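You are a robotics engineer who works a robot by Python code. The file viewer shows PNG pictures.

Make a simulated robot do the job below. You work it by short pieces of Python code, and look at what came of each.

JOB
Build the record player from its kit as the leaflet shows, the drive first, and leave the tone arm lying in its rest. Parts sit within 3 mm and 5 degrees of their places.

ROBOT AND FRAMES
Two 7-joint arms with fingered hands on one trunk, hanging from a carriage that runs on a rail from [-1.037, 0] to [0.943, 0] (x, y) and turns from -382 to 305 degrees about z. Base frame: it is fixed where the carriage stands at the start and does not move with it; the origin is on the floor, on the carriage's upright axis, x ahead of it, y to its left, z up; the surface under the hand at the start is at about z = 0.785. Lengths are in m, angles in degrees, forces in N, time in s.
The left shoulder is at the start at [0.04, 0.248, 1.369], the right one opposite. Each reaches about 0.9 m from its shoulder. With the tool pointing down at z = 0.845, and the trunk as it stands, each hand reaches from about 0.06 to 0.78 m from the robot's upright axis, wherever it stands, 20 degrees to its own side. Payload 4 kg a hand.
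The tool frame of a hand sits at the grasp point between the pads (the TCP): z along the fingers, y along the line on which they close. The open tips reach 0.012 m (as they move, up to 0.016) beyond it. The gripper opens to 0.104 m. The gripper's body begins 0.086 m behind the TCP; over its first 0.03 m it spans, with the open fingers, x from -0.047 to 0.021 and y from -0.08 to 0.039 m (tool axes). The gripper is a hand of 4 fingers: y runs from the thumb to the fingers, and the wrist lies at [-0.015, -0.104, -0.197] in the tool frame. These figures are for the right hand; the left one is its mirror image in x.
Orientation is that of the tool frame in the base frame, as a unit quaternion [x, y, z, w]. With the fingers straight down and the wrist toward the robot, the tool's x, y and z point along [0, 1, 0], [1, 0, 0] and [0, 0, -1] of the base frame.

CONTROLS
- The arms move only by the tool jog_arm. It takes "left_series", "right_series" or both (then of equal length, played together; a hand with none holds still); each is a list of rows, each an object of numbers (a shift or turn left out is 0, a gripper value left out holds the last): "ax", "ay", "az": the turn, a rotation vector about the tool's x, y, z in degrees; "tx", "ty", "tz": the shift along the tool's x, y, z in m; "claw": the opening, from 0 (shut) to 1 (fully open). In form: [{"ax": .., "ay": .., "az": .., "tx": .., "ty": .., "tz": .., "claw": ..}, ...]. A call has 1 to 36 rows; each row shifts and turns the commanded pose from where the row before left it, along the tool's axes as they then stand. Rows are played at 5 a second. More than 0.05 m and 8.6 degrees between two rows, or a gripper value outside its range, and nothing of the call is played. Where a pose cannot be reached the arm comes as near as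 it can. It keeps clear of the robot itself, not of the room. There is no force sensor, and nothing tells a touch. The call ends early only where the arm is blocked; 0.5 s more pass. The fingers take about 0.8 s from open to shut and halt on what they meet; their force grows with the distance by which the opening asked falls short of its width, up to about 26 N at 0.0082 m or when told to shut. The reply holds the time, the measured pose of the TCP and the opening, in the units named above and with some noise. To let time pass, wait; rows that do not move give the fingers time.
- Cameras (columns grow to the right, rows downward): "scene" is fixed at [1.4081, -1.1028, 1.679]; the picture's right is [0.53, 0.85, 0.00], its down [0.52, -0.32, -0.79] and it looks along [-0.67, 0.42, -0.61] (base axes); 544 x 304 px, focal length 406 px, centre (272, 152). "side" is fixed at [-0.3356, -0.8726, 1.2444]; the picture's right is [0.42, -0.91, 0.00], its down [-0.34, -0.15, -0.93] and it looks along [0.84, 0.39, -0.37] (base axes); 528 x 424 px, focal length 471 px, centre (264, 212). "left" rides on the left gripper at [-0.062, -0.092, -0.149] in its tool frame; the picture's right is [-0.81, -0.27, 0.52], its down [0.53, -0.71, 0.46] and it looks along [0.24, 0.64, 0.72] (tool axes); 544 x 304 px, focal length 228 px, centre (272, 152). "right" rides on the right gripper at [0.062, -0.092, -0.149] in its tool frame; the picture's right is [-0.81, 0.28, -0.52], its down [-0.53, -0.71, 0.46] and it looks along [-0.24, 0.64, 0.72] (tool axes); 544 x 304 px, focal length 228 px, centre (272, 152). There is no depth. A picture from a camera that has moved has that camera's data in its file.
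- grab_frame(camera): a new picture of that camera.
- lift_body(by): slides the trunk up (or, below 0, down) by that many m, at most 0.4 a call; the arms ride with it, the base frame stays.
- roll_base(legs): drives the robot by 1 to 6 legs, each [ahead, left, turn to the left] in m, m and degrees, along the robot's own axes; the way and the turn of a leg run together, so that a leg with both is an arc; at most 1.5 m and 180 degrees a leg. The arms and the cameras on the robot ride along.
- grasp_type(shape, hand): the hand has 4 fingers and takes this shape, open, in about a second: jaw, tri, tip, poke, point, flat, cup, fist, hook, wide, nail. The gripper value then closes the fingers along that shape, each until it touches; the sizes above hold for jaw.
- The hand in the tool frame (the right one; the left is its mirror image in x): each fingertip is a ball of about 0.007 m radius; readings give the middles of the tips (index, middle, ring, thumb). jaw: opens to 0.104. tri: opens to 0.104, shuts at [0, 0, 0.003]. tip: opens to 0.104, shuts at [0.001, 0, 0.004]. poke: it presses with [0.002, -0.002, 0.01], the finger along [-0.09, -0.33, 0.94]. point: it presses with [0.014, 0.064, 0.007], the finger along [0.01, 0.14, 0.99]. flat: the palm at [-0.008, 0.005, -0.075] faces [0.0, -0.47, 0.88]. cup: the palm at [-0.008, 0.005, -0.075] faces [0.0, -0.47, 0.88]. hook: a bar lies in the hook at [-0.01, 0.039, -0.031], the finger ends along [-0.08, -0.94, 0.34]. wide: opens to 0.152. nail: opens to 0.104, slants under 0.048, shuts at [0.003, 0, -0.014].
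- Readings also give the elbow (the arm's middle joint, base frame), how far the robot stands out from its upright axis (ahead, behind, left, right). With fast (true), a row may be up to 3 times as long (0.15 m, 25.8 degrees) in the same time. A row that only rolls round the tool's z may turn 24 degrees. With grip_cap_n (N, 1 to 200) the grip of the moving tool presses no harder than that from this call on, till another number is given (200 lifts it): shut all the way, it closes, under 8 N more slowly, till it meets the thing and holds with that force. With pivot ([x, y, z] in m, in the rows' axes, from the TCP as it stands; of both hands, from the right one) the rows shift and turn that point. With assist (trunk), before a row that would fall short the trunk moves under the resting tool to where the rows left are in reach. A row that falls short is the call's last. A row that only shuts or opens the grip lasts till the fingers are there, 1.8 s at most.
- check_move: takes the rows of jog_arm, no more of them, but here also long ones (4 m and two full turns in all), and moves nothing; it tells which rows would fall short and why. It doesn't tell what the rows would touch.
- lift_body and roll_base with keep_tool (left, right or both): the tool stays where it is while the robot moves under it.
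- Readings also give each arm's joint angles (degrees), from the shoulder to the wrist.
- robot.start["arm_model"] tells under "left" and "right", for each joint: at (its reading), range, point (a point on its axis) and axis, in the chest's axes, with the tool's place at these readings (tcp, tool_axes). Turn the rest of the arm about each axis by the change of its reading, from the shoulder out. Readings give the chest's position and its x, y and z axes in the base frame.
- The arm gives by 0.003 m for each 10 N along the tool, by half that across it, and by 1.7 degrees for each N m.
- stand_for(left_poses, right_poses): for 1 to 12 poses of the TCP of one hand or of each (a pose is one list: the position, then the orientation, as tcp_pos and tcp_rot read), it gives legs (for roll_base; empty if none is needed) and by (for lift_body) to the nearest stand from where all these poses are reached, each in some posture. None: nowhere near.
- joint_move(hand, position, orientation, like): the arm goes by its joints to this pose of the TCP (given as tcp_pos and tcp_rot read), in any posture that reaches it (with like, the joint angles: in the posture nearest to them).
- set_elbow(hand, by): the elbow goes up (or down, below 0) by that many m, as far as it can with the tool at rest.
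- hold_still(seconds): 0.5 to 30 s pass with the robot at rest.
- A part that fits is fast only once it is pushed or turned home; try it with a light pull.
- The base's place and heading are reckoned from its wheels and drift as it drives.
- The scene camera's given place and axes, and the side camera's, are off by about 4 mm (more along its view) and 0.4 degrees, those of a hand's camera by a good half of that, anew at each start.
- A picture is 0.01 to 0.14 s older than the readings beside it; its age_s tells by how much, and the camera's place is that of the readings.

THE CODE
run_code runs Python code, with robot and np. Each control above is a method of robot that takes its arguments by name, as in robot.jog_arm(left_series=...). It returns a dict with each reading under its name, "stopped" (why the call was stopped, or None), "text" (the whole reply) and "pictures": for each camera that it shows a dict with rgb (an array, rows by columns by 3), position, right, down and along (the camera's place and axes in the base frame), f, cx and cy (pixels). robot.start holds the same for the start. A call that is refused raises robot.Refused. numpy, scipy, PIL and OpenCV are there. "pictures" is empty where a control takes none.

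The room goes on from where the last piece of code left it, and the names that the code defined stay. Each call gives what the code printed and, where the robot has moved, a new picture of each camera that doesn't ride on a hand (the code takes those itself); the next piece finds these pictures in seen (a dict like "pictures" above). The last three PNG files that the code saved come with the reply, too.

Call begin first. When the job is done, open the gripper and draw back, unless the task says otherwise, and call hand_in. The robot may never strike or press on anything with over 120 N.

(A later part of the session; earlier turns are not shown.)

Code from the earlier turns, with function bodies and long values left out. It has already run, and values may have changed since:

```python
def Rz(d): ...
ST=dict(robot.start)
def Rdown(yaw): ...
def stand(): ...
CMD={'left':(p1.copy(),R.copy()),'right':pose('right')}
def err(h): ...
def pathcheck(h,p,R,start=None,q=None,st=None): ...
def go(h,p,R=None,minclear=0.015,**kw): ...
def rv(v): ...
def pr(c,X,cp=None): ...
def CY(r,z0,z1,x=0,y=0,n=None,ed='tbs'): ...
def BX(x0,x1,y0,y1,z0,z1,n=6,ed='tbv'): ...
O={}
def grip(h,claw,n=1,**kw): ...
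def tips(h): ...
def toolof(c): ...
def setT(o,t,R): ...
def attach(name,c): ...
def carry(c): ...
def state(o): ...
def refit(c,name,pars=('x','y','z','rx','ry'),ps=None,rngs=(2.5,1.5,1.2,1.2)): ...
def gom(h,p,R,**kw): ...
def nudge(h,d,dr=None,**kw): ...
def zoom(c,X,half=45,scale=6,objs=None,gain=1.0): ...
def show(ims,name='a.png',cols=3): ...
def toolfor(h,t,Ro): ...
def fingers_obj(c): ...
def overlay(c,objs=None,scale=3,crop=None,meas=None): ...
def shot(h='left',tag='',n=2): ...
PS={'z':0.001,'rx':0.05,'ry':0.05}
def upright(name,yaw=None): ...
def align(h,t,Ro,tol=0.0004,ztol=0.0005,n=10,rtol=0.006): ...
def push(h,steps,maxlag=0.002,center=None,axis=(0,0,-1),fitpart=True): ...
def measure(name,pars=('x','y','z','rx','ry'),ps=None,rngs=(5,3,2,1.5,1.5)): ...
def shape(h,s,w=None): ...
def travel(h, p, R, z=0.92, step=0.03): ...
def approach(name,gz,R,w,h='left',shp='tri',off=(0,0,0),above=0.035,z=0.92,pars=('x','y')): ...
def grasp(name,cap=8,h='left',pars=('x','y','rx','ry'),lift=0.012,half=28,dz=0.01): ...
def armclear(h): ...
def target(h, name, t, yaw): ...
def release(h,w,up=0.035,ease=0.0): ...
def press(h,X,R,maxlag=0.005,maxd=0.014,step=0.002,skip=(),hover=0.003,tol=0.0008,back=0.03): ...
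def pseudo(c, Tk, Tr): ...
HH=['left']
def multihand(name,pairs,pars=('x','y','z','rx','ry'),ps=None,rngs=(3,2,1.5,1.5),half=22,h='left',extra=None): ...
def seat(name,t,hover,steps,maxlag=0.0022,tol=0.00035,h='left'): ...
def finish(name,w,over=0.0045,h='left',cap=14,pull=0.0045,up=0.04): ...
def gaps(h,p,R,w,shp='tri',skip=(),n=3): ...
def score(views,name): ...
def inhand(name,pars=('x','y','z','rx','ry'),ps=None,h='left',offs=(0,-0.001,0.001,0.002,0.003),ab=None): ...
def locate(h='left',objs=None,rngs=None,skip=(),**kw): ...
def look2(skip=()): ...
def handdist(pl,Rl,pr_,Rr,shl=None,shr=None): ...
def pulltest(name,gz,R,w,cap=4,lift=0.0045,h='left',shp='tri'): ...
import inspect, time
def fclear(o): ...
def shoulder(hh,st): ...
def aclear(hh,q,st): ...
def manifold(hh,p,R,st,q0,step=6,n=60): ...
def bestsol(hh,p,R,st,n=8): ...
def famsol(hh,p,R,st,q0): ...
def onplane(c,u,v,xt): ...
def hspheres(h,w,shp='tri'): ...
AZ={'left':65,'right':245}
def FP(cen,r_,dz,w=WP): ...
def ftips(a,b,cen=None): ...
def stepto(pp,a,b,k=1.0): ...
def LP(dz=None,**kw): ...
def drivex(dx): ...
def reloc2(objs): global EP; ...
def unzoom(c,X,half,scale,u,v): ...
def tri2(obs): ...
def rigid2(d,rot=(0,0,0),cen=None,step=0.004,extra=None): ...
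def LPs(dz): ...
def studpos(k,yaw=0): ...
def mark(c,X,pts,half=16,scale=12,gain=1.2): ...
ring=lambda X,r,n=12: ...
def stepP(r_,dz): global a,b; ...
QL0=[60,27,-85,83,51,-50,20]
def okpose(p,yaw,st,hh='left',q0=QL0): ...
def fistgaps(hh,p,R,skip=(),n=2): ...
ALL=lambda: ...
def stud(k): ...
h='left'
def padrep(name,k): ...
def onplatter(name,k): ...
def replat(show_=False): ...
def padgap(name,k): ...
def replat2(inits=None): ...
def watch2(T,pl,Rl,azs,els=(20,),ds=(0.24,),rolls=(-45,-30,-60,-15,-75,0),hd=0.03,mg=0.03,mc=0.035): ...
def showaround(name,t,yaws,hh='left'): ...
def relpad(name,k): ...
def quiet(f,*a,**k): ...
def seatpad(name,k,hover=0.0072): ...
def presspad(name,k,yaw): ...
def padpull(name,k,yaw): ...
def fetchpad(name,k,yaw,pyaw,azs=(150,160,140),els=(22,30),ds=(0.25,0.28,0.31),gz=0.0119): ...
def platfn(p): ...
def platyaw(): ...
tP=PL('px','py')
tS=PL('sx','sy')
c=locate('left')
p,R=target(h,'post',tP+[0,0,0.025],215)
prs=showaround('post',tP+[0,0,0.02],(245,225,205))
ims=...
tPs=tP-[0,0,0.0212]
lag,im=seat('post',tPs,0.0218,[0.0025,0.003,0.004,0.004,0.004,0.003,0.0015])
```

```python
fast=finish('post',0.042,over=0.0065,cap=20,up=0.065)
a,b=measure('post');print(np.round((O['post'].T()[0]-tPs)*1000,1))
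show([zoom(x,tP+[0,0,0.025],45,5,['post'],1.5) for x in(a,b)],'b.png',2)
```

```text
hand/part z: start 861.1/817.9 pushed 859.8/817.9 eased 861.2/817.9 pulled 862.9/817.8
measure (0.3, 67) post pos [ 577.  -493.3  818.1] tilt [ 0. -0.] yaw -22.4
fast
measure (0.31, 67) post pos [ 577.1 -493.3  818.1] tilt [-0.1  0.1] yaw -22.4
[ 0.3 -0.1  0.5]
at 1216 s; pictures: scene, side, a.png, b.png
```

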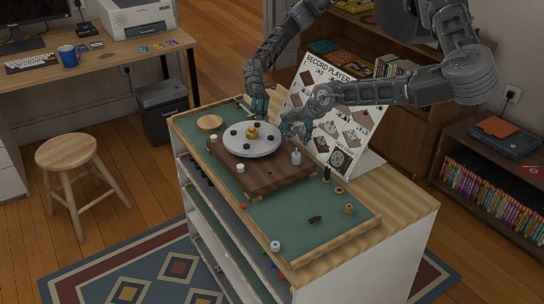

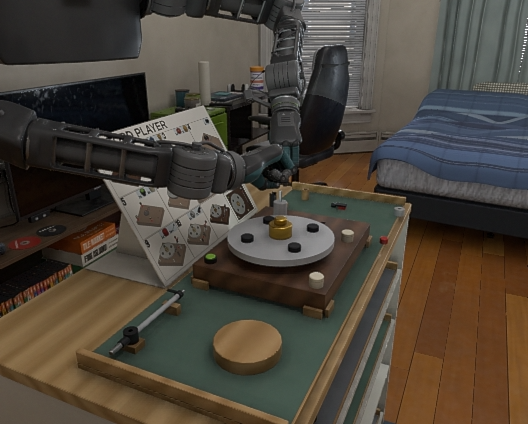

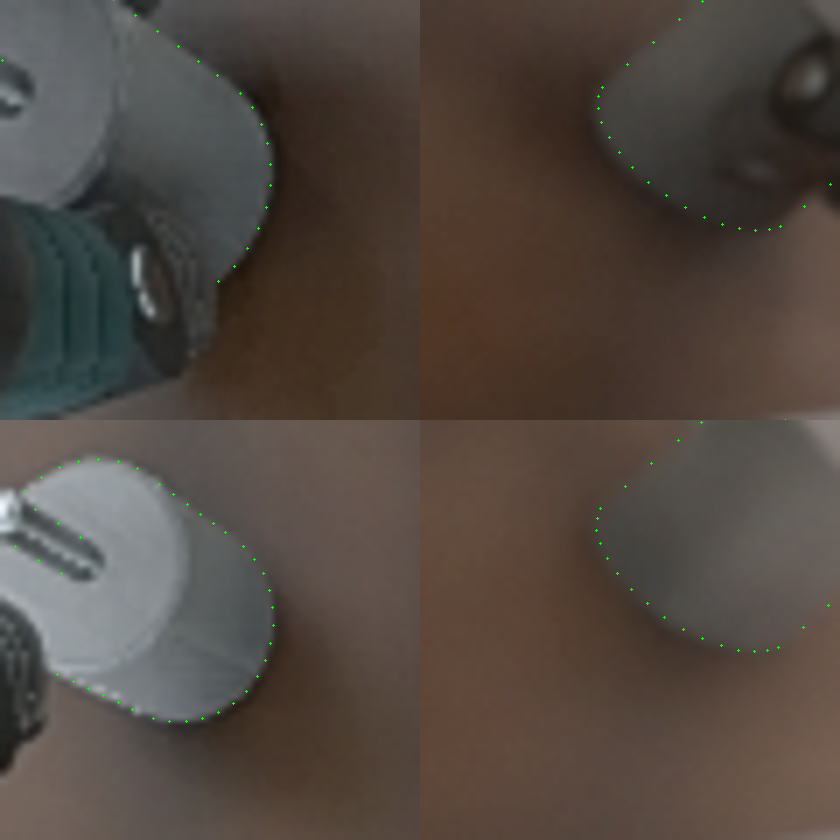

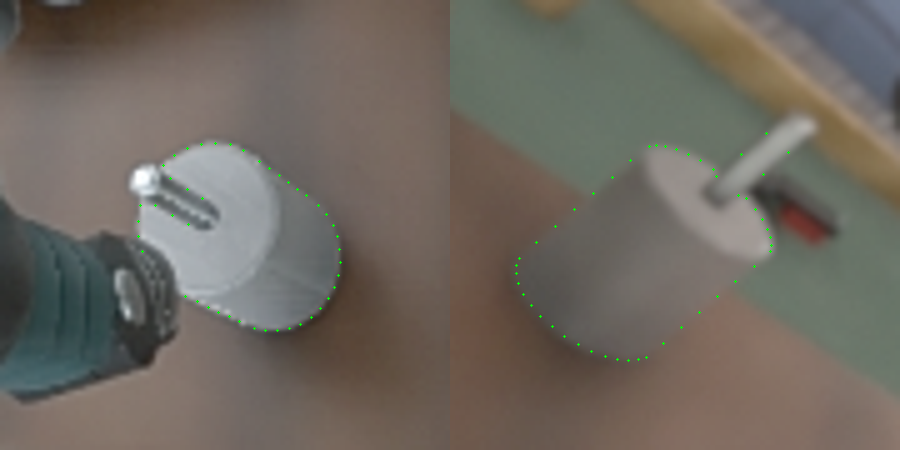

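```python
g=O['rest'].T()[0]+[0,0,0.049];print(gaps('left',g,Rdown(180),0.028,skip=('rest','restring'),n=3))
O['rest'].p['h']=0.0531
approach('rest',0.049,Rdown(180),0.028,z=0.93,above=0.035)
im=grasp('rest',cap=8,dz=0.04,half=40,lift=0.012,pars=('x','y','rx','ry','rz'))
nudge('left',[0,0,0.02],step=0.005);c=locate('left');print(refit(c,'rest',('x','y','z','rx','ry','rz'),PS),state('rest'))
show(im+[zoom(c,O['rest'].T()[0]+[0,0,0.035],40,4.5,o_,1.6) for o_ in(None,[])],cols=3)
```

```text
[('plinth', 9.5), ('postring', 37.7), ('post', 41.3)]
seen (0.46, 43) moved [-0.4  0.1  0. ]
servo 5 err [ 0.2  -0.99 -0.21] [-0.08  0.43  0.  ]
before (0.44, 35) rest pos [ 669.1 -434.4  795. ] tilt [-0.7 -1.4] yaw 0.8
closed (0.41, 22) rest pos [ 668.7 -433.5  795. ] tilt [-0.9 -1.8] yaw 1.5 w 0.0137 [[-8.3, 9.6, 2.6], [8.6, 12.3, 4.1], [-1.5, -14.8, 2.6]]
lifted (0.44, 16) rest pos [ 669.6 -435.3  806.4] tilt [-2.  -0.6] yaw 2.5 shift [ 0.8 -1.5  0. ]
(0.45, 19) rest pos [ 670.8 -434.2  828.3] tilt [-2.2 -1.1] yaw 4.2
at 1227 s; pictures: scene, side, a.png
```

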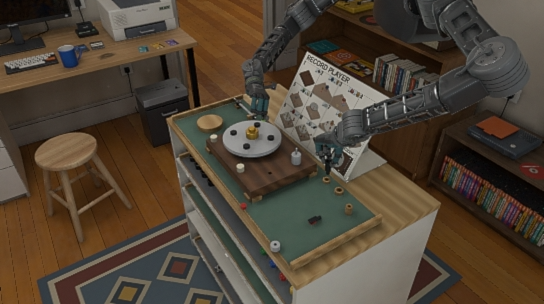

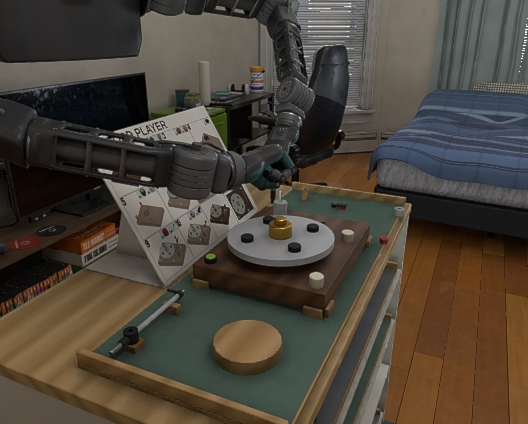

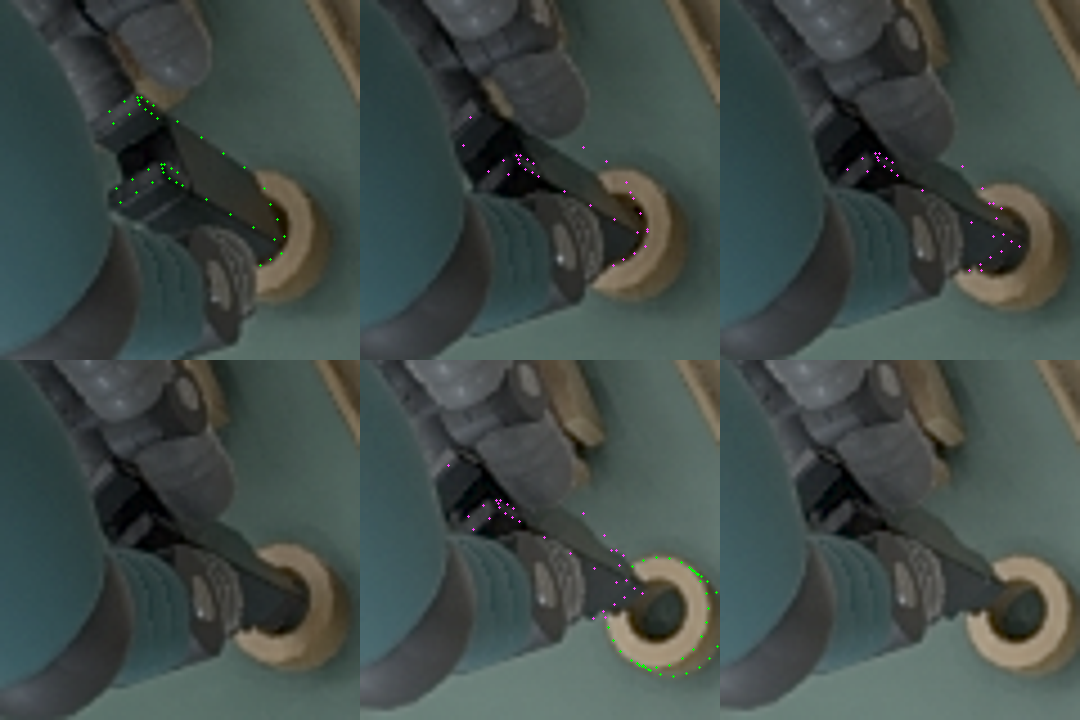

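```python
go(h,[*CMD[h][0][:2],0.935],step=0.015,quiet=True)
go(h,[0.67,-0.593,0.935],quiet=True)
p=tS+[0,0,0.085];R=Rdown(215)
watch2(tS+[0,0,0.06],p-[0,0,0.045],Rdown(180),(170,165,175,160),(14,20),(0.23,0.26))
prs=[]
for yw in (265,235,205,175):
    gom('left',p,Rdown(yw),quiet=True);a,b=replat();carry(a);fingers_obj(a);prs.append((a,b))
print(armclear('left'),armclear('right'))
show([zoom(x[1],p-[0,0,0.02],45,4.5,[],1.7) for x in prs]+[zoom(x[0],p-[0,0,0.02],45,4.5,[],1.7) for x in prs],cols=4)
```

```text
Traceback (most recent call last):
  File "code184", line 4, in <module>
    watch2(tS+[0,0,0.06],p-[0,0,0.045],Rdown(180),(170,165,175,160),(14,20),(0.23,0.26))
    ~~~~~~^^^^^^^^^^^^^^^^^^^^^^^^^^^^^^^^^^^^^^^^^^^^^^^^^^^^^^^^^^^^^^^^^^^^^^^^^^^^^^
  File "code160", line 11, in watch2
    raise Off('no watch pose')
Off: no watch pose
at 1230 s; pictures: scene, side
```

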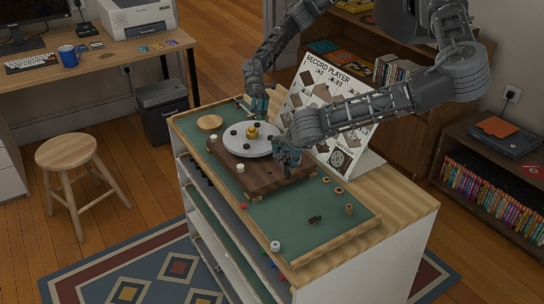

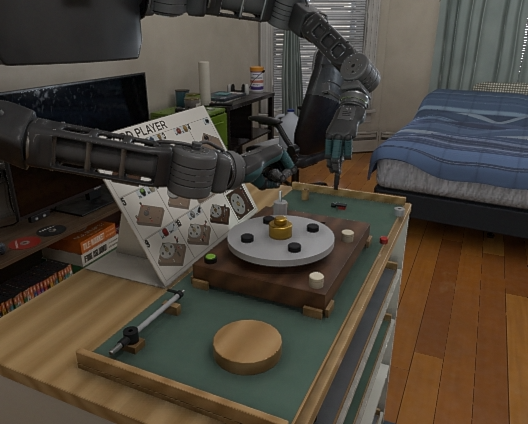

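```python
print(np.round(CMD['right'][0],3),ST['right_joint angles'])
p=np.array([0.555,-0.53,0.945])
for yw in (265,235,205,175): print(yw,round(handdist(p,Rdown(yw),*CMD['right']),3),gaps('left',p,Rdown(yw),0.016,skip=('rest',),n=1),pathcheck('left',p,Rdown(yw)))
print(pr(shot('right'),p-[0,0,0.02]))
```

```text
[ 0.454 -0.561  0.953] [52.2, 12.6, -78.6, 65.6, -33.2, 31.9, 65.5]
265 0.058 [('post', 45.9)] (0.133, 0.925, 19.1, array([ 40.,  62., -66., 125.,  23., -78.,  82.]))
235 0.036 [('post', 44.8)] (0.15, 0.926, 20.5, array([ 46.,  71., -72., 123.,  35., -52.,  54.]))
205 0.023 [('post', 46.7)] (0.165, 0.927, 27.9, array([ 55.,  73., -80., 116.,  68., -37.,   3.]))
175 0.024 [('post', 50.8)] (0.186, 0.927, 38.7, array([ 53.,  68., -74., 105., 100., -48., -49.]))
[202.6598 136.3692]
at 1230 s; pictures: none, as the robot has not moved
```

```python
p=np.array([0.572,-0.53,0.94]);prs=[]
for yw in (175,205,235,268):
    print(round(handdist(p,Rdown(yw),*CMD['right']),3));gom('left',p,Rdown(yw),quiet=True);a,b=replat();carry(a);fingers_obj(a);prs.append((a,b))
print(armclear('left'),armclear('right'),tips('left'))
show([zoom(x[1],p-[0,0,0.02],40,4.5,[],1.7) for x in prs]+[zoom(x[0],p-[0,0,0.02],40,4.5,[],1.7) for x in prs],cols=4)
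```

```text
0.041
(0.22, 221) platter pos [ 413.  -562.9  872. ] tilt [-0.1  0.7] yaw -1.0
0.041
(0.22, 283) platter pos [ 413.  -563.1  872.1] tilt [-0.1  0.6] yaw -0.9
0.054
(0.21, 330) platter pos [ 413.2 -562.9  872.2] tilt [-0.1  0.5] yaw -0.9
0.077
(0.23, 238) platter pos [ 413.2 -562.8  872.2] tilt [-0.2  0.5] yaw -0.9
0.153 0.035 [[-0.0073  0.003   0.0014]
 [ 0.0079  0.0126  0.0037]
 [ 0.0251 -0.0031 -0.0661]
 [ 0.0002 -0.0129  0.0023]]
at 1236 s; pictures: scene, side, a.png
```

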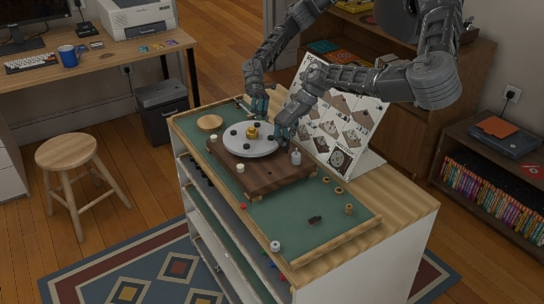

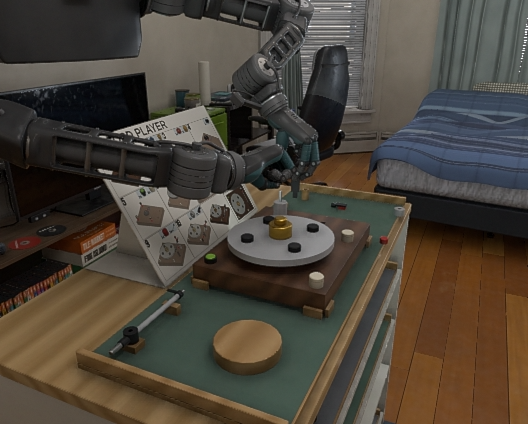

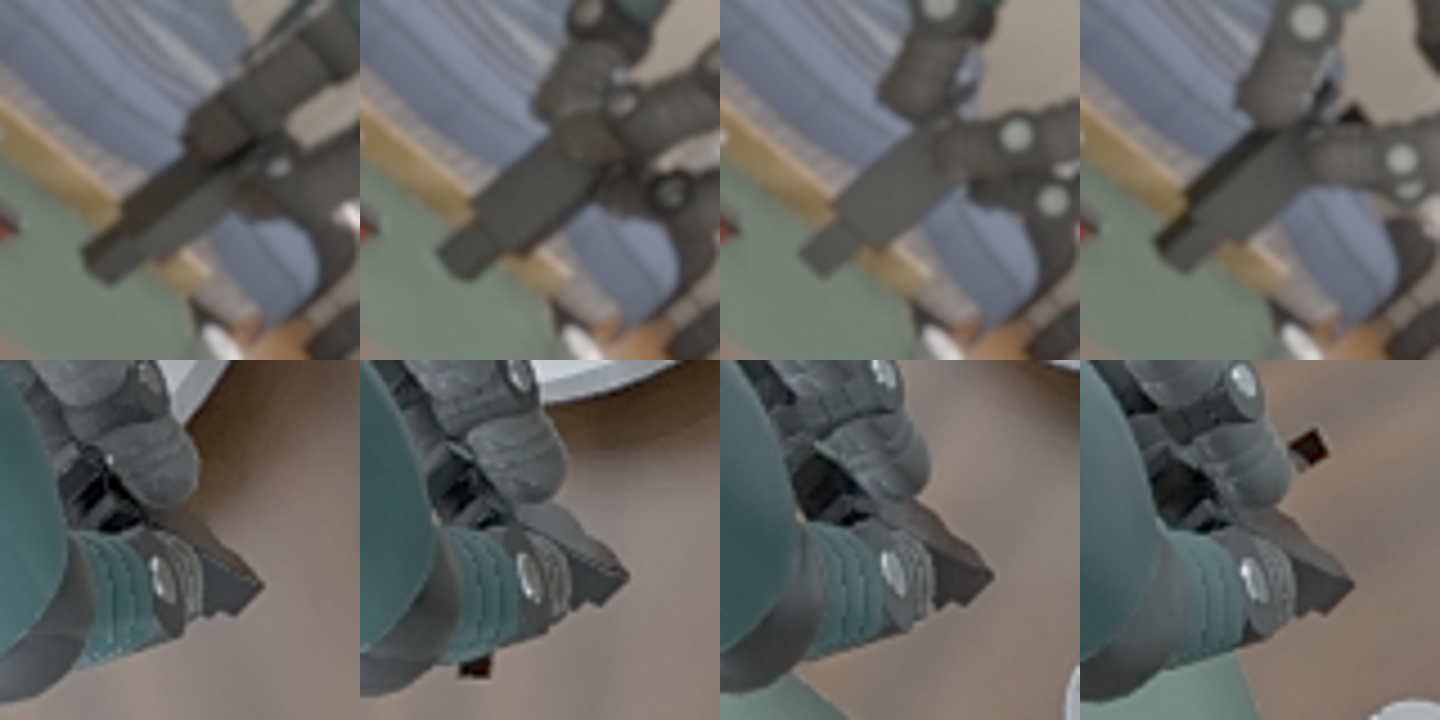

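```python
O['rest'].fn=lambda p:[BX(-p.c,p.c,-p.c,p.c,0,p.h0,n=5,ed='vb'),BX(-p.a,p.a,-p.b,p.b,p.h0,p.h,n=7,ed='bv'),BX(-p.a,-p.g,-p.b,p.b,p.h,p.h2,n=3,ed='tv'),BX(p.g,p.a,-p.b,p.b,p.h,p.h2,n=3,ed='tv')]
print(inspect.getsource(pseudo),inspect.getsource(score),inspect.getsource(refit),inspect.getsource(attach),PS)
def multistart(name,prs,inits,pars,ps,hh='left',rngs=(5,3,2,1.5),own=True):
    i=0 if hh=='left' else 1;HH[0]=hh;ref=prs[-1][i];Tr=toolof(ref);vs=[ref]+[pseudo(p[1-i],toolof(p[i]),Tr) for p in prs]
    if own: vs+=[pseudo(p[i],toolof(p[i]),Tr) for p in prs[:-1]]
    on={k:O[k].on for k in O};carry(ref);t0,R0=O[name].T();fingers_obj(ref);pp=dict(O[name].p);res=[]
    for k in O: O[k].on=k in(name,'hand_'+hh)
    for dt,dr in inits:
        O[name].p=dict(pp);Q=rv(np.radians(dr));setT(O[name],Tr[0]+Q@(t0-Tr[0])+np.array(dt),Q@R0);r=refit(vs,name,pars,ps,rngs);res.append((score(vs,name),r,state(name),O[name].T(),dict(O[name].p)))
    res.sort(key=lambda x:-x[0])
    for x in res[:4]: print('%.2f'%x[0],x[1],x[2])
    O[name].p=res[0][4];setT(O[name],*res[0][3]);attach(name,ref);t1,R1=O[name].T()
    ims=[zoom(v,t1+R1@[0,0,O[name].p.get('h',0.01)/2],36,5,[name],1.7) for v in vs[:len(prs)+1]]
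    for k in on:O[k].on=on[k]
    return ims
PR6=dict(x=0.004,y=0.004,z=0.003,rx=0.08,ry=0.08,rz=0.2)
ims=multistart('rest',prs,[((0,0,0),(tx,ty,yw)) for yw in(-35,-25,-15,0,15,25,35) for tx,ty in((0,0),(3,0),(-3,0),(0,3),(0,-3))],('x','y','z','rx','ry','rz'),PR6,own=False);show(ims,cols=3)
```

```text
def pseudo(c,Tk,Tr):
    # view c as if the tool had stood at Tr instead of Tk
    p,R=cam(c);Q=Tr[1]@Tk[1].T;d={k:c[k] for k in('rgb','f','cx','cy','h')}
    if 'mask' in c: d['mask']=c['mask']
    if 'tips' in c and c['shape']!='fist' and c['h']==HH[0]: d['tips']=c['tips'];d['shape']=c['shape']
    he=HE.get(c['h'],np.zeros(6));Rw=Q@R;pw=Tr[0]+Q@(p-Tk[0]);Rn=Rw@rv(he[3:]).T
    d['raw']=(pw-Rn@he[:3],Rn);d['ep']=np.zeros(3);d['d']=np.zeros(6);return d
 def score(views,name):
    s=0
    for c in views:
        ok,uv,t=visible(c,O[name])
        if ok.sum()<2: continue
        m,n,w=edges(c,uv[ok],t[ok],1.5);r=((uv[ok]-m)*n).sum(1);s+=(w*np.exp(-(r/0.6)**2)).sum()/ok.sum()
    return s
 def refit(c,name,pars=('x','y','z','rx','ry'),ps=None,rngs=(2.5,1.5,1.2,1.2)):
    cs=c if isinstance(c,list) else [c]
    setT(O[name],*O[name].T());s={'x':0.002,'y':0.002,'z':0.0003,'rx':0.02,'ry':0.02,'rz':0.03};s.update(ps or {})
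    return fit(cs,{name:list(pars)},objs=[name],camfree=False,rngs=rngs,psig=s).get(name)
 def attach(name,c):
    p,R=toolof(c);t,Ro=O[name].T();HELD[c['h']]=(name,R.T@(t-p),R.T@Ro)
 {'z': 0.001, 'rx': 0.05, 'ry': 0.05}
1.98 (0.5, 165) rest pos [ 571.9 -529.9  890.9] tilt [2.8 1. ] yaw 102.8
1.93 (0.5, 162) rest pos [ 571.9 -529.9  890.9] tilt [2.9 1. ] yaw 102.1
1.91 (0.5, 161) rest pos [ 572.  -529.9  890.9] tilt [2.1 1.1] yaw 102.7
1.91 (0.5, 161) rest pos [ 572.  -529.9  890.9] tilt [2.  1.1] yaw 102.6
at 1236 s; pictures: a.png
```

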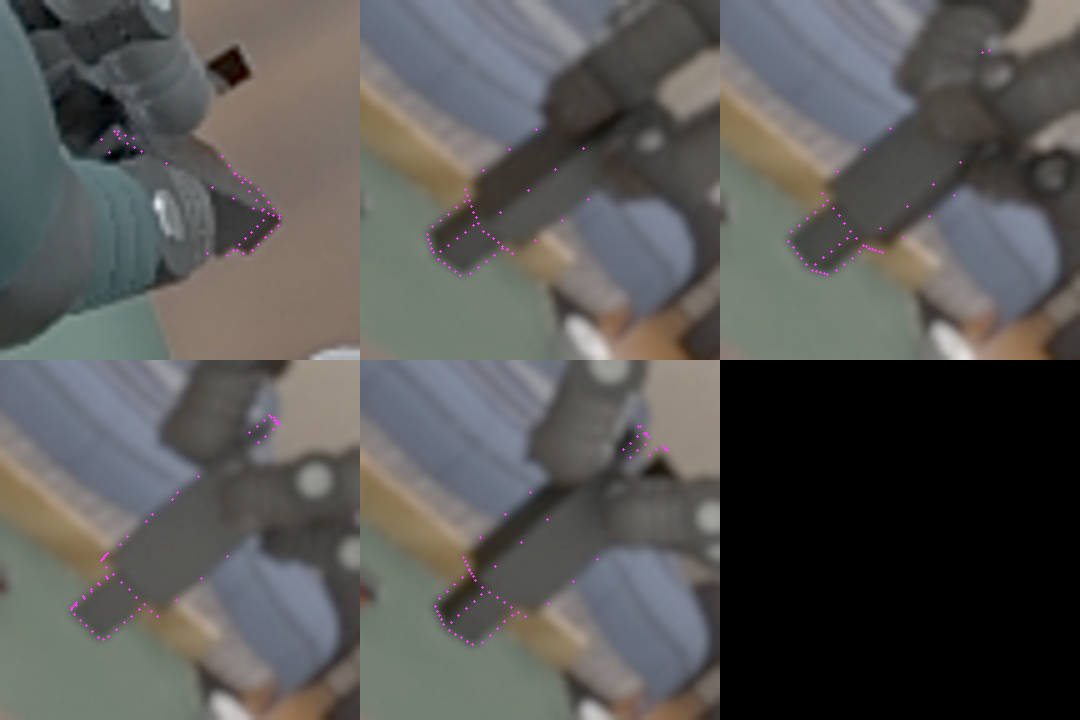

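```python
PR7=dict(PR6,a=0.001,b=0.001,c=0.0007,h0=0.002)
ims=multistart('rest',prs,[((0,0,0),(tx,ty,yw)) for yw in(-6,0,6,12) for tx,ty in((0,0),(2,0),(-2,0),(0,2),(0,-2))],('x','y','z','rx','ry','rz','a','b','c','h0'),PR7,own=True,rngs=(3,2,1.5,1.5))
print({k:round(v*1000,1) for k,v in O['rest'].p.items()})
ref=prs[-1][0];X=O['rest'].T()[0]+[0,0,0.02]
show(ims+[ims[0]*0],cols=3);show([zoom(ref,X,24,14,o_,1.7) for o_ in(['rest'],[])],'b.png',2)
```

```text
3.87 (0.45, 293) rest pos [ 571.9 -529.8  890.6] tilt [2.1 0.7] yaw 102.6
3.87 (0.45, 291) rest pos [ 571.9 -529.8  890.6] tilt [2.1 0.7] yaw 102.5
3.87 (0.45, 291) rest pos [ 571.9 -529.8  890.6] tilt [2.1 0.7] yaw 102.6
3.87 (0.45, 291) rest pos [ 571.9 -529.8  890.6] tilt [2.1 0.7] yaw 102.6
{'x': np.float64(571.9), 'y': np.float64(-529.8), 'z': np.float64(890.6), 'rx': 0.0, 'ry': 0.0, 'rz': 0.0, 'c': np.float64(4.5), 'a': np.float64(8.6), 'b': np.float64(5.4), 'g': np.float64(5.6), 'h0': np.float64(13.8), 'h': 53.1, 'h2': np.float64(60.3)}
at 1236 s; pictures: a.png, b.png
```

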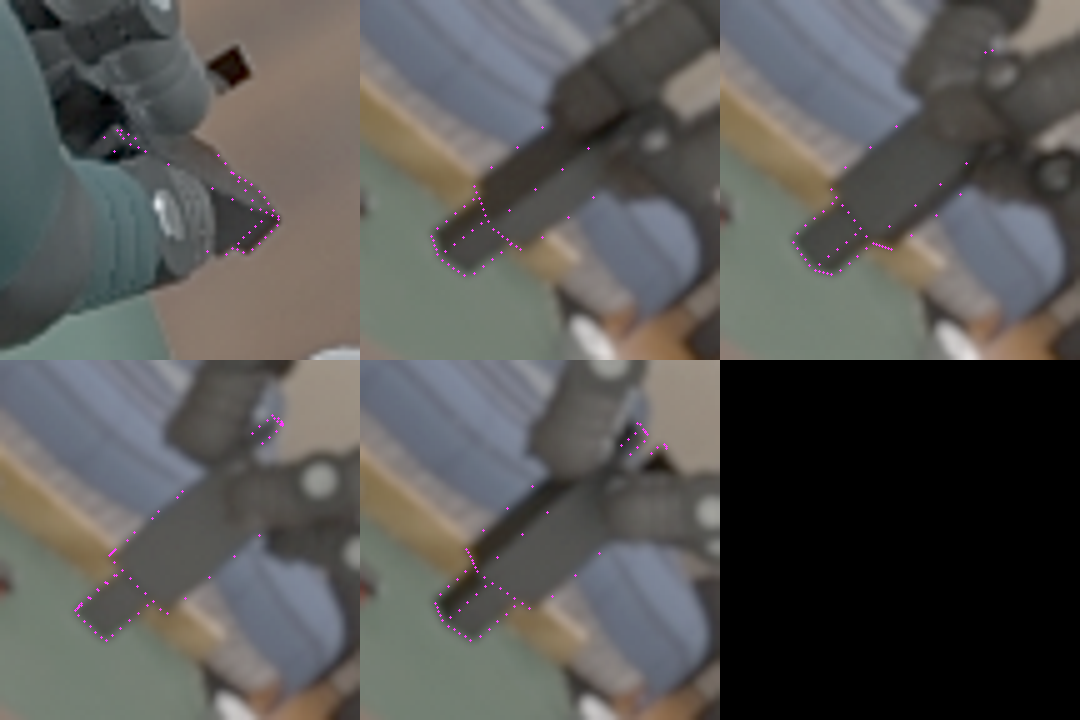

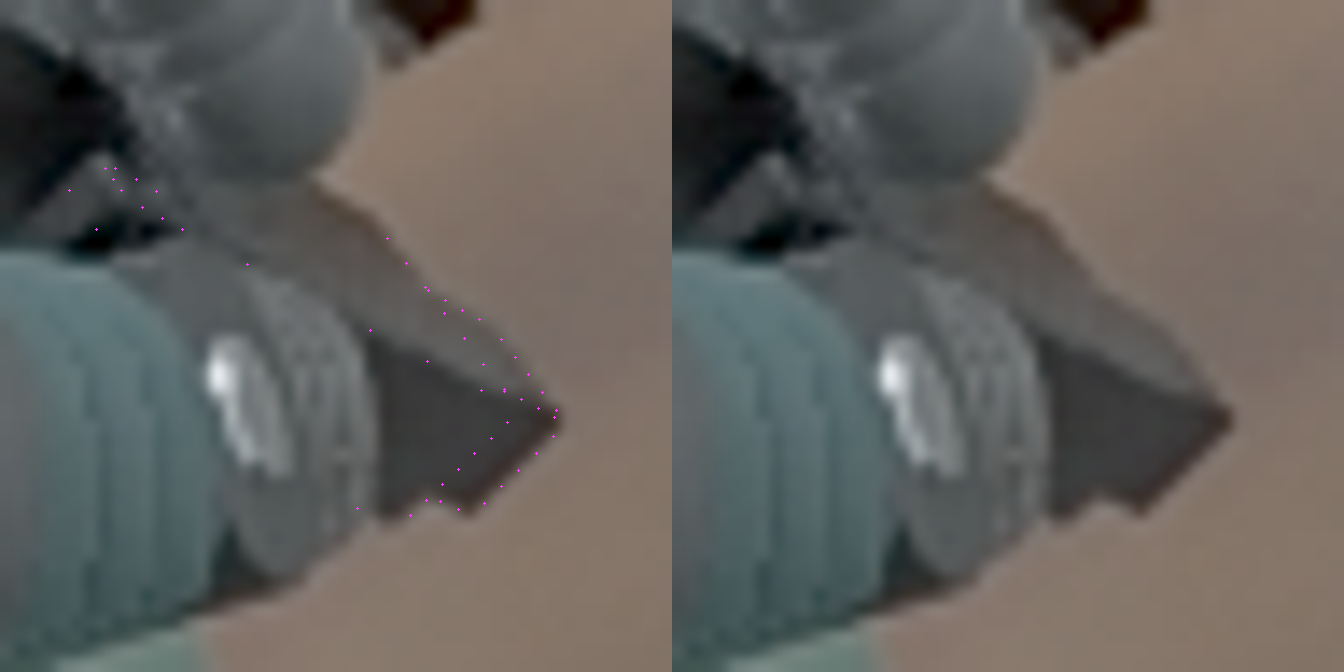

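```python
O['rest'].p['c']=0.0046
p,R=toolfor('left',tS+[0,0,0.045],Rz(0));print(np.round(p,3),gaps('left',p-[0,0,0.058],R,0.028,skip=('rest','plinth'),n=2),handdist(p-[0,0,0.058],R,*CMD['right']),handdist(p,R,*CMD['right']))
gom('left',[0.59,-0.58,0.94],Rdown(215),quiet=True);gom('left',p,R,quiet=True);print(ST['left_joint angles'])
gom('left',p-[0,0,0.035],R,quiet=True,step=0.01)
a,b=look2();t0,R0=O['rest'].T()
print(refit([a,b],'rest',('x','y','z','rx','ry','rz'),dict(x=0.0007,y=0.0007,z=0.0007,rx=0.015,ry=0.015,rz=0.04)),state('rest'),np.round((O['rest'].T()[0]-t0)*1000,1));attach('rest',a)
align('left',tS+[0,0,0.004],Rz(0),tol=0.0006,ztol=0.001,n=5);a,b=look2()
show([zoom(x,tS+[0,0,0.01],26,9,o_,1.7) for o_ in(None,[]) for x in(a,b)],cols=2)
```

```text
[ 0.577 -0.591  0.933] [('platter', 21.5), ('knobA', 62.6)] 0.0705079944231552 0.050895568998471155
[75.3, 62.6, -98.6, 88.5, 120.3, -50.3, -74.0]
(0.41, 58) rest pos [ 577.5 -594.   848.5] tilt [-1.9  0.1] yaw 2.7 [ 0.9 -1.  -0.1]
align 1 err [0.36 0.46 0.14] [ 0.23  0.04 -0.13]
at 1243 s; pictures: scene, side, a.png
```

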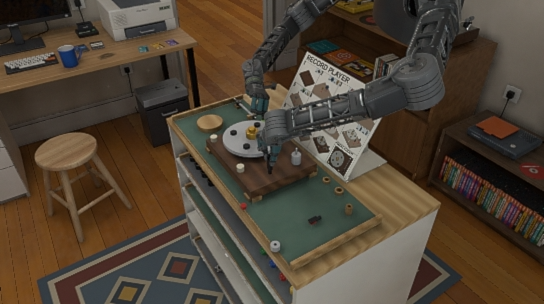

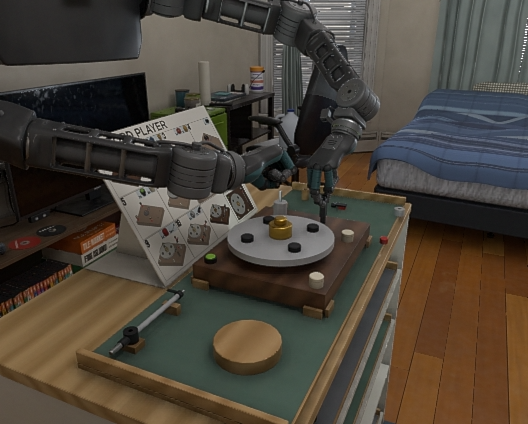

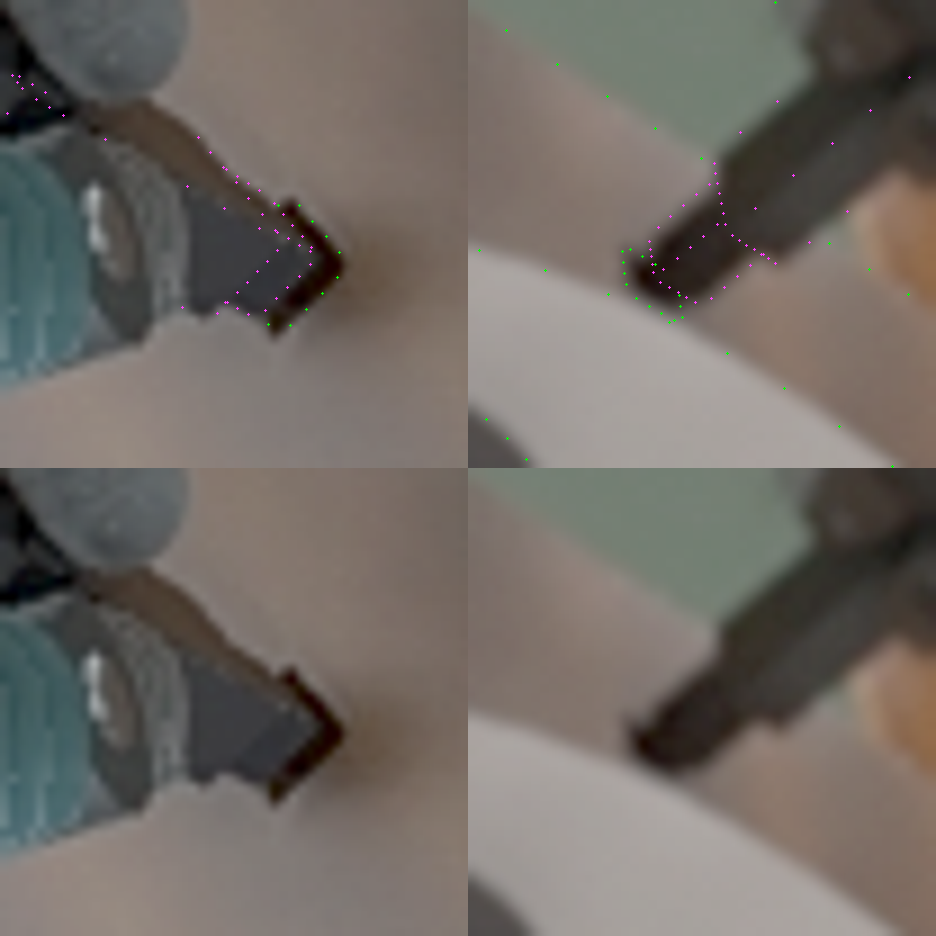

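```python
tSs=tS-[0,0,0.0135]
align('left',tS+[0,0,0.0013],O['rest'].T()[1],tol=0.00035)
c,lag=push('left',[0.002,0.002,0.003,0.003,0.003,0.0018],center=tSs,maxlag=0.002);a,b=look2()
show([zoom(x,tS+[0,0,0.01],26,9,o_,1.7) for o_ in(None,[]) for x in(a,b)],cols=2)
```

```text
align 3 err [0.18 0.17 0.2 ] [-0.08  0.05 -0.  ]
  cmd 2.0 lag -0.4 [ 577.4 -592.2  837.5]  slip [-0.2 -0.  -0.1] (0.46, 28)
  cmd 4.0 lag 0.2 [ 577.1 -592.8  836.2]  slip [-0.   0.2  0.2] (0.4, 27)
  cmd 7.0 lag -0.5 [ 576.1 -592.2  832.5]  slip [ 0.9 -0.2 -1.7] (0.46, 24)
  cmd 10.0 lag 0.6 [ 576.4 -593.4  830.6]  slip [-0.   1.  -0.7] (0.45, 20)
  cmd 13.0 lag -0.0 [ 577.5 -593.6  826.9]  slip [0.1 0.  0.6] (0.52, 24)
  cmd 14.8 lag 0.7 [ 576.7 -595.4  825.9]  slip [-0.  -0.3  0.4] (0.5, 17)
at 1248 s; pictures: scene, side, a.png
```

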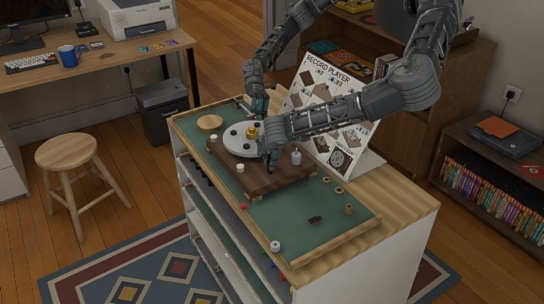

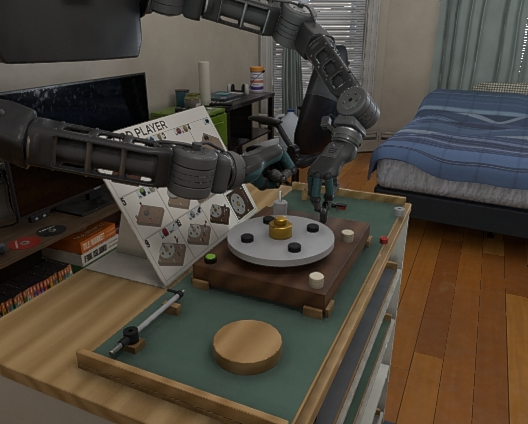

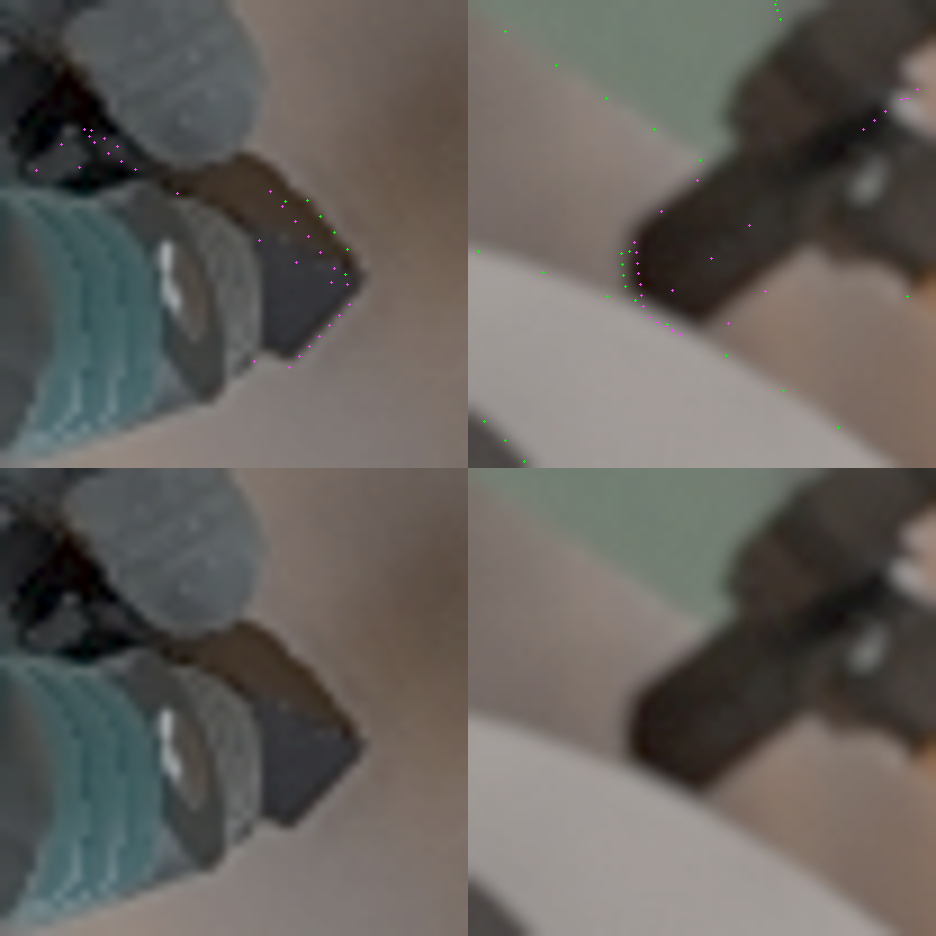

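```python
release('left',0.03,up=0.035)
setT(O['rest'],tSs,Rz(0));O['rest'].use=False
a,b=look2();v1=(a,b)
go('left',[0.60,-0.60,0.92],Rdown(225),quiet=True);a,b=look2()
print(refit([v1[0],a,b],'rest',('x','y','z','rx','ry','rz'),dict(x=0.001,y=0.001,z=0.002,rx=0.04,ry=0.04,rz=0.1),rngs=(3,2,1.5,1.2)),state('rest'),np.round((O['rest'].T()[0]-tSs)*1000,1))
show([zoom(x,tS+[0,0,0.025],36,6,o_,1.7) for o_ in(None,[]) for x in(v1[0],a,b)],cols=3)
```

```text
(0.4, 152) rest pos [ 576.6 -593.2  825.4] tilt [-0.  -0.6] yaw -0.8 [-0.1  0.1  0.1]
at 1253 s; pictures: scene, side, a.png
```

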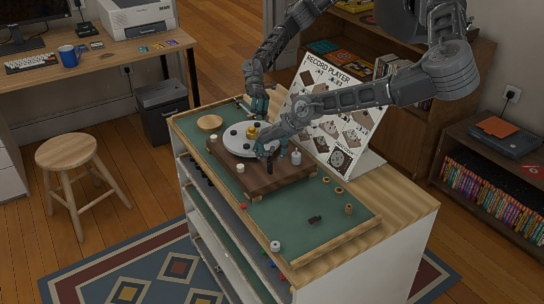

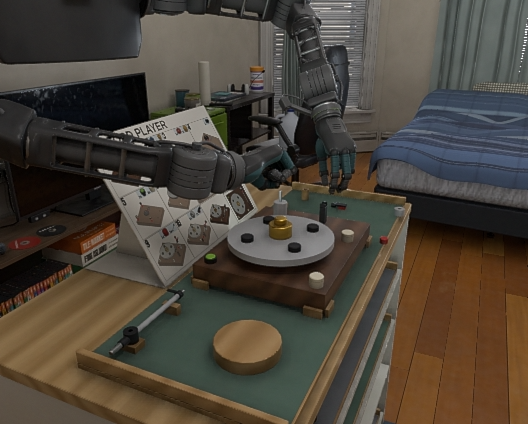

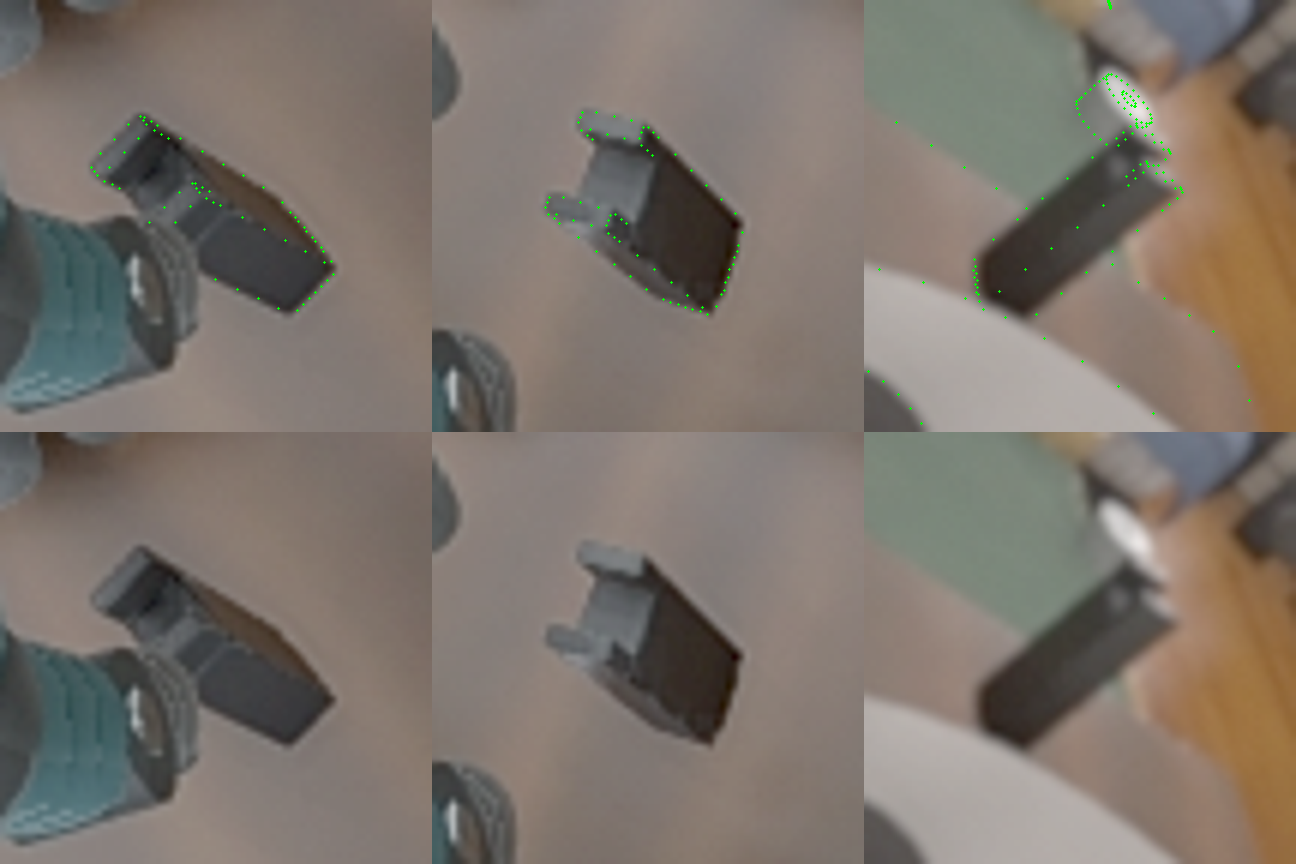

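```python
O['rest'].use=True
shape('left','poke');grip('left',0,grip_cap_n=200)
top=O['rest'].T()[0]+[0,0,0.0603-0.0015]
c=press('left',top,Rdown(240),maxlag=0.0072,maxd=0.014,step=0.0025,back=0.03)
im=pulltest('rest',0.045,Rdown(262),0.026,cap=4)
a,b=measure('rest',('x','y','z','rx','ry','rz'))
show(im,cols=2)
```

```text
servo 3 err [-0.63 -0.35  0.24] [ 0.22  0.26 -0.24]
press cmd:tip-above-top 2:-0.4 5:-1.8 8:-3.2 10:-3.9 12:-4.5 15:-5.0 lag 7.2
servo 1 err [-0.07 -0.47  0.7 ] [-0.21 -0.02  0.02]
pull: hand rose 1.6 part rose -0.1 w 0.0079 fast
measure (0.44, 88) rest pos [ 576.7 -593.5  825. ] tilt [-0.2  0.2] yaw -1.1
at 1276 s; pictures: scene, side, a.png
```

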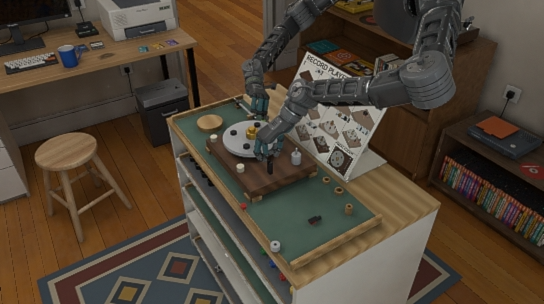

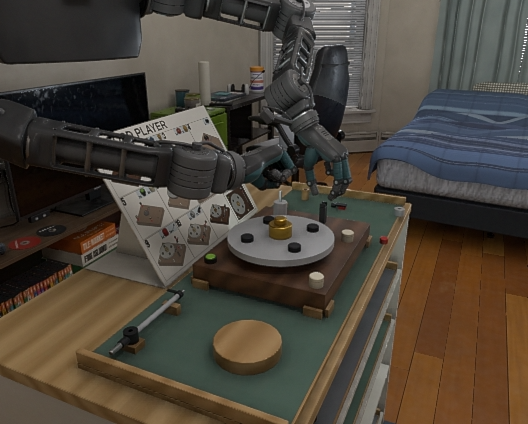

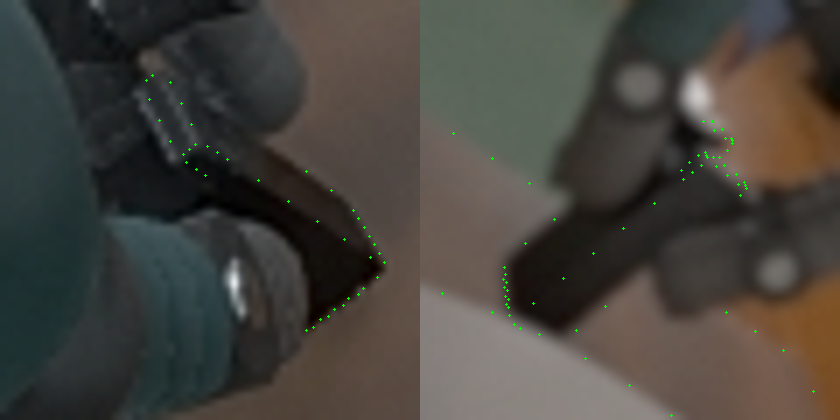

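```python
g=O['arm'].T()[0]+[0,0,0.013]
for st in[(0.1,-112,1.32),(0.0,-112,1.32),(-0.05,-100,1.32),(0.05,-100,1.32),(0.1,-95,1.32),(0.0,-90,1.32),(-0.08,-85,1.32)]:
    print(st,famsol('left',g,Rdown(270),st,QL0))
print(gaps('left',g,Rdown(270),0.033,skip=('arm',),n=3),gaps('left',g,Rdown(270),0.033,n=1))
TA=O['post'].T()[0]+[0,0,0.0542];print(TA)
g2=TA+[0,0,0.013]
print(gaps('left',g2,Rdown(180),0.033,skip=('post',),n=3),famsol('left',g2,Rdown(180),(0.5,-112,1.32),QL0),famsol('left',g2,Rdown(180),(0.6,-105,1.32),QL0))
print({k:round(v*1000,1) for k,v in O['blk1'].p.items()})
```

```text
(0.1, -112, 1.32) (29.1, 0.07, [67, 43, -118, 114, 16, -77, 122], [0.41, -0.42, 1.21])
(0.0, -112, 1.32) (22.4, 0.06, [61, 61, -116, 122, 6, -70, 117], [0.41, -0.37, 1.22])
(-0.05, -100, 1.32) (18.6, 0.051, [75, 53, -128, 117, 9, -61, 115], [0.39, -0.33, 1.25])
(0.05, -100, 1.32) (26.5, 0.056, [71, 37, -121, 111, 16, -70, 115], [0.42, -0.36, 1.21])
(0.1, -95, 1.32) (22.0, 0.06, [76, 21, -125, 102, 24, -68, 119], [0.41, -0.37, 1.23])
(0.0, -90, 1.32) (22.8, 0.047, [-9, 0, -19, 107, -16, -64, 20], [0.24, -0.02, 1.0])
(-0.08, -85, 1.32) (24.9, 0.07, [-8, 2, -13, 107, -6, -62, 9], [0.17, -0.0, 0.99])
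[('blk1', 5.1), ('riml', 39.0), ('blk2', 69.4)] [('blk1', 5.1)]
[ 0.5771 -0.4933  0.8723]
[('plinth', 35.2), ('platter', 35.6), ('rest', 66.4)] (36.1, 0.098, [-1, 43, -12, 108, 70, -70, -51], [0.91, -0.24, 1.08]) (46.6, 0.186, [60, 47, -89, 97, 86, -39, -32], [0.98, -0.36, 1.2])
{'x': np.float64(108.9), 'y': np.float64(-455.5), 'z': 795.0, 'rx': 0.0, 'ry': 0.0, 'rz': np.float64(0.0), 'a': np.float64(11.4), 'b': np.float64(12.2), 'h': np.float64(12.8)}
at 1276 s; pictures: none, as the robot has not moved
```

```python
RW=(CMD['right'][0].copy(),CMD['right'][1].copy())
go('left',[*CMD['left'][0][:2],0.96],quiet=True)
go('right',[0.26,-0.57,0.99],RW[1]);print(ST['right_joint angles'])
go('left',[0.509,-0.47,0.96],Rdown(270));print(ST['left_joint angles'],ST['left_elbow'],armclear('left'))
st=stand();print([[round(aclear(k,ST[k+'_joint angles'],(st[0]-d,st[1],st[2]))[0],3) for k in AZ] for d in(0,0.1,0.2,0.3,0.4)])
d=drivex(-0.40)
for k in CMD: print(k,err(k))
a,b=reloc2(ALL())
show([overlay(a,None,2)],cols=1)
```

```text
right at [ 0.2638 -0.5684  0.9871] err mm/deg [ 3.8  1.6 -2.9] [ 0.  -0.4  0.1] w 0.0962
[57.4, 25.7, -73.5, 58.3, -28.0, 53.1, 63.8]
left at [ 0.5078 -0.4682  0.9608] err mm/deg [-1.2  1.8  0.8] [ 0.1 -0.   0.6] w 0.0275
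[70.3, 54.1, -98.9, 130.7, 28.8, -89.0, 106.7] [0.8625, -0.4077, 1.2355] 0.109
[[0.109, 0.153], [0.106, 0.25], [0.104, 0.348], [0.11, 0.427], [0.126, 0.504]]
stand (0.1017, np.float64(-112.9676180361022), 1.3125)
left (array([-2.4,  0.9,  0.4]), array([0.2, 0.1, 0.5]))
right (array([ 4.7,  0.8, -2.6]), array([ 0.1, -0.4,  0. ]))
left [-0.6  0.8 -0.4] [0.05 0.07 0.06] {'plinth': (0.43, 8), 'platter': (0.18, 73), 'arm': (0.42, 150), 'lamp': (0.24, 20), 'blk2': (0.37, 26)}
right [0.3 1.7 0. ] [-0.03  0.11 -0.12] {'plinth': (0.6, 45), 'knobB': (0.49, 20), 'pulley': (1.0, 0), 'cw': (0.42, 11), 'post': (0.62, 8), 'stand': (0.82, 5), 'rim': (0.37, 25), 'restring': (0.49, 13), 'postring': (0.26, 5), 'rest': (0.46, 10), 'motor': (0.62, 8), 'platter': (0.5, 169), 'arm': (0.48, 64), 'lamp': (0.47, 24), 'blk2': (0.3, 19)}
left [-0.5 -0.4 -0.4] [0.05 0.07 0.06] {'plinth': (0.44, 8), 'platter': (0.18, 73), 'arm': (0.42, 149), 'lamp': (0.22, 20), 'blk2': (0.37, 25)}
right [0.2 0.3 0.3] [-0.06  0.13 -0.1 ] {'plinth': (0.6, 44), 'knobB': (0.51, 20), 'pulley': (0.99, 0), 'cw': (0.46, 12), 'post': (0.61, 9), 'stand': (0.74, 3), 'rim': (0.38, 25), 'restring': (0.53, 14), 'postring': (0.28, 5), 'rest': (0.57, 16), 'motor': (0.63, 8), 'platter': (0.5, 167), 'arm': (0.46, 63), 'lamp': (0.46, 24), 'blk2': (0.31, 19)}
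EP [0.2524 0.7223] 0.01986873131626499
at 1283 s; pictures: scene, side, a.png
```

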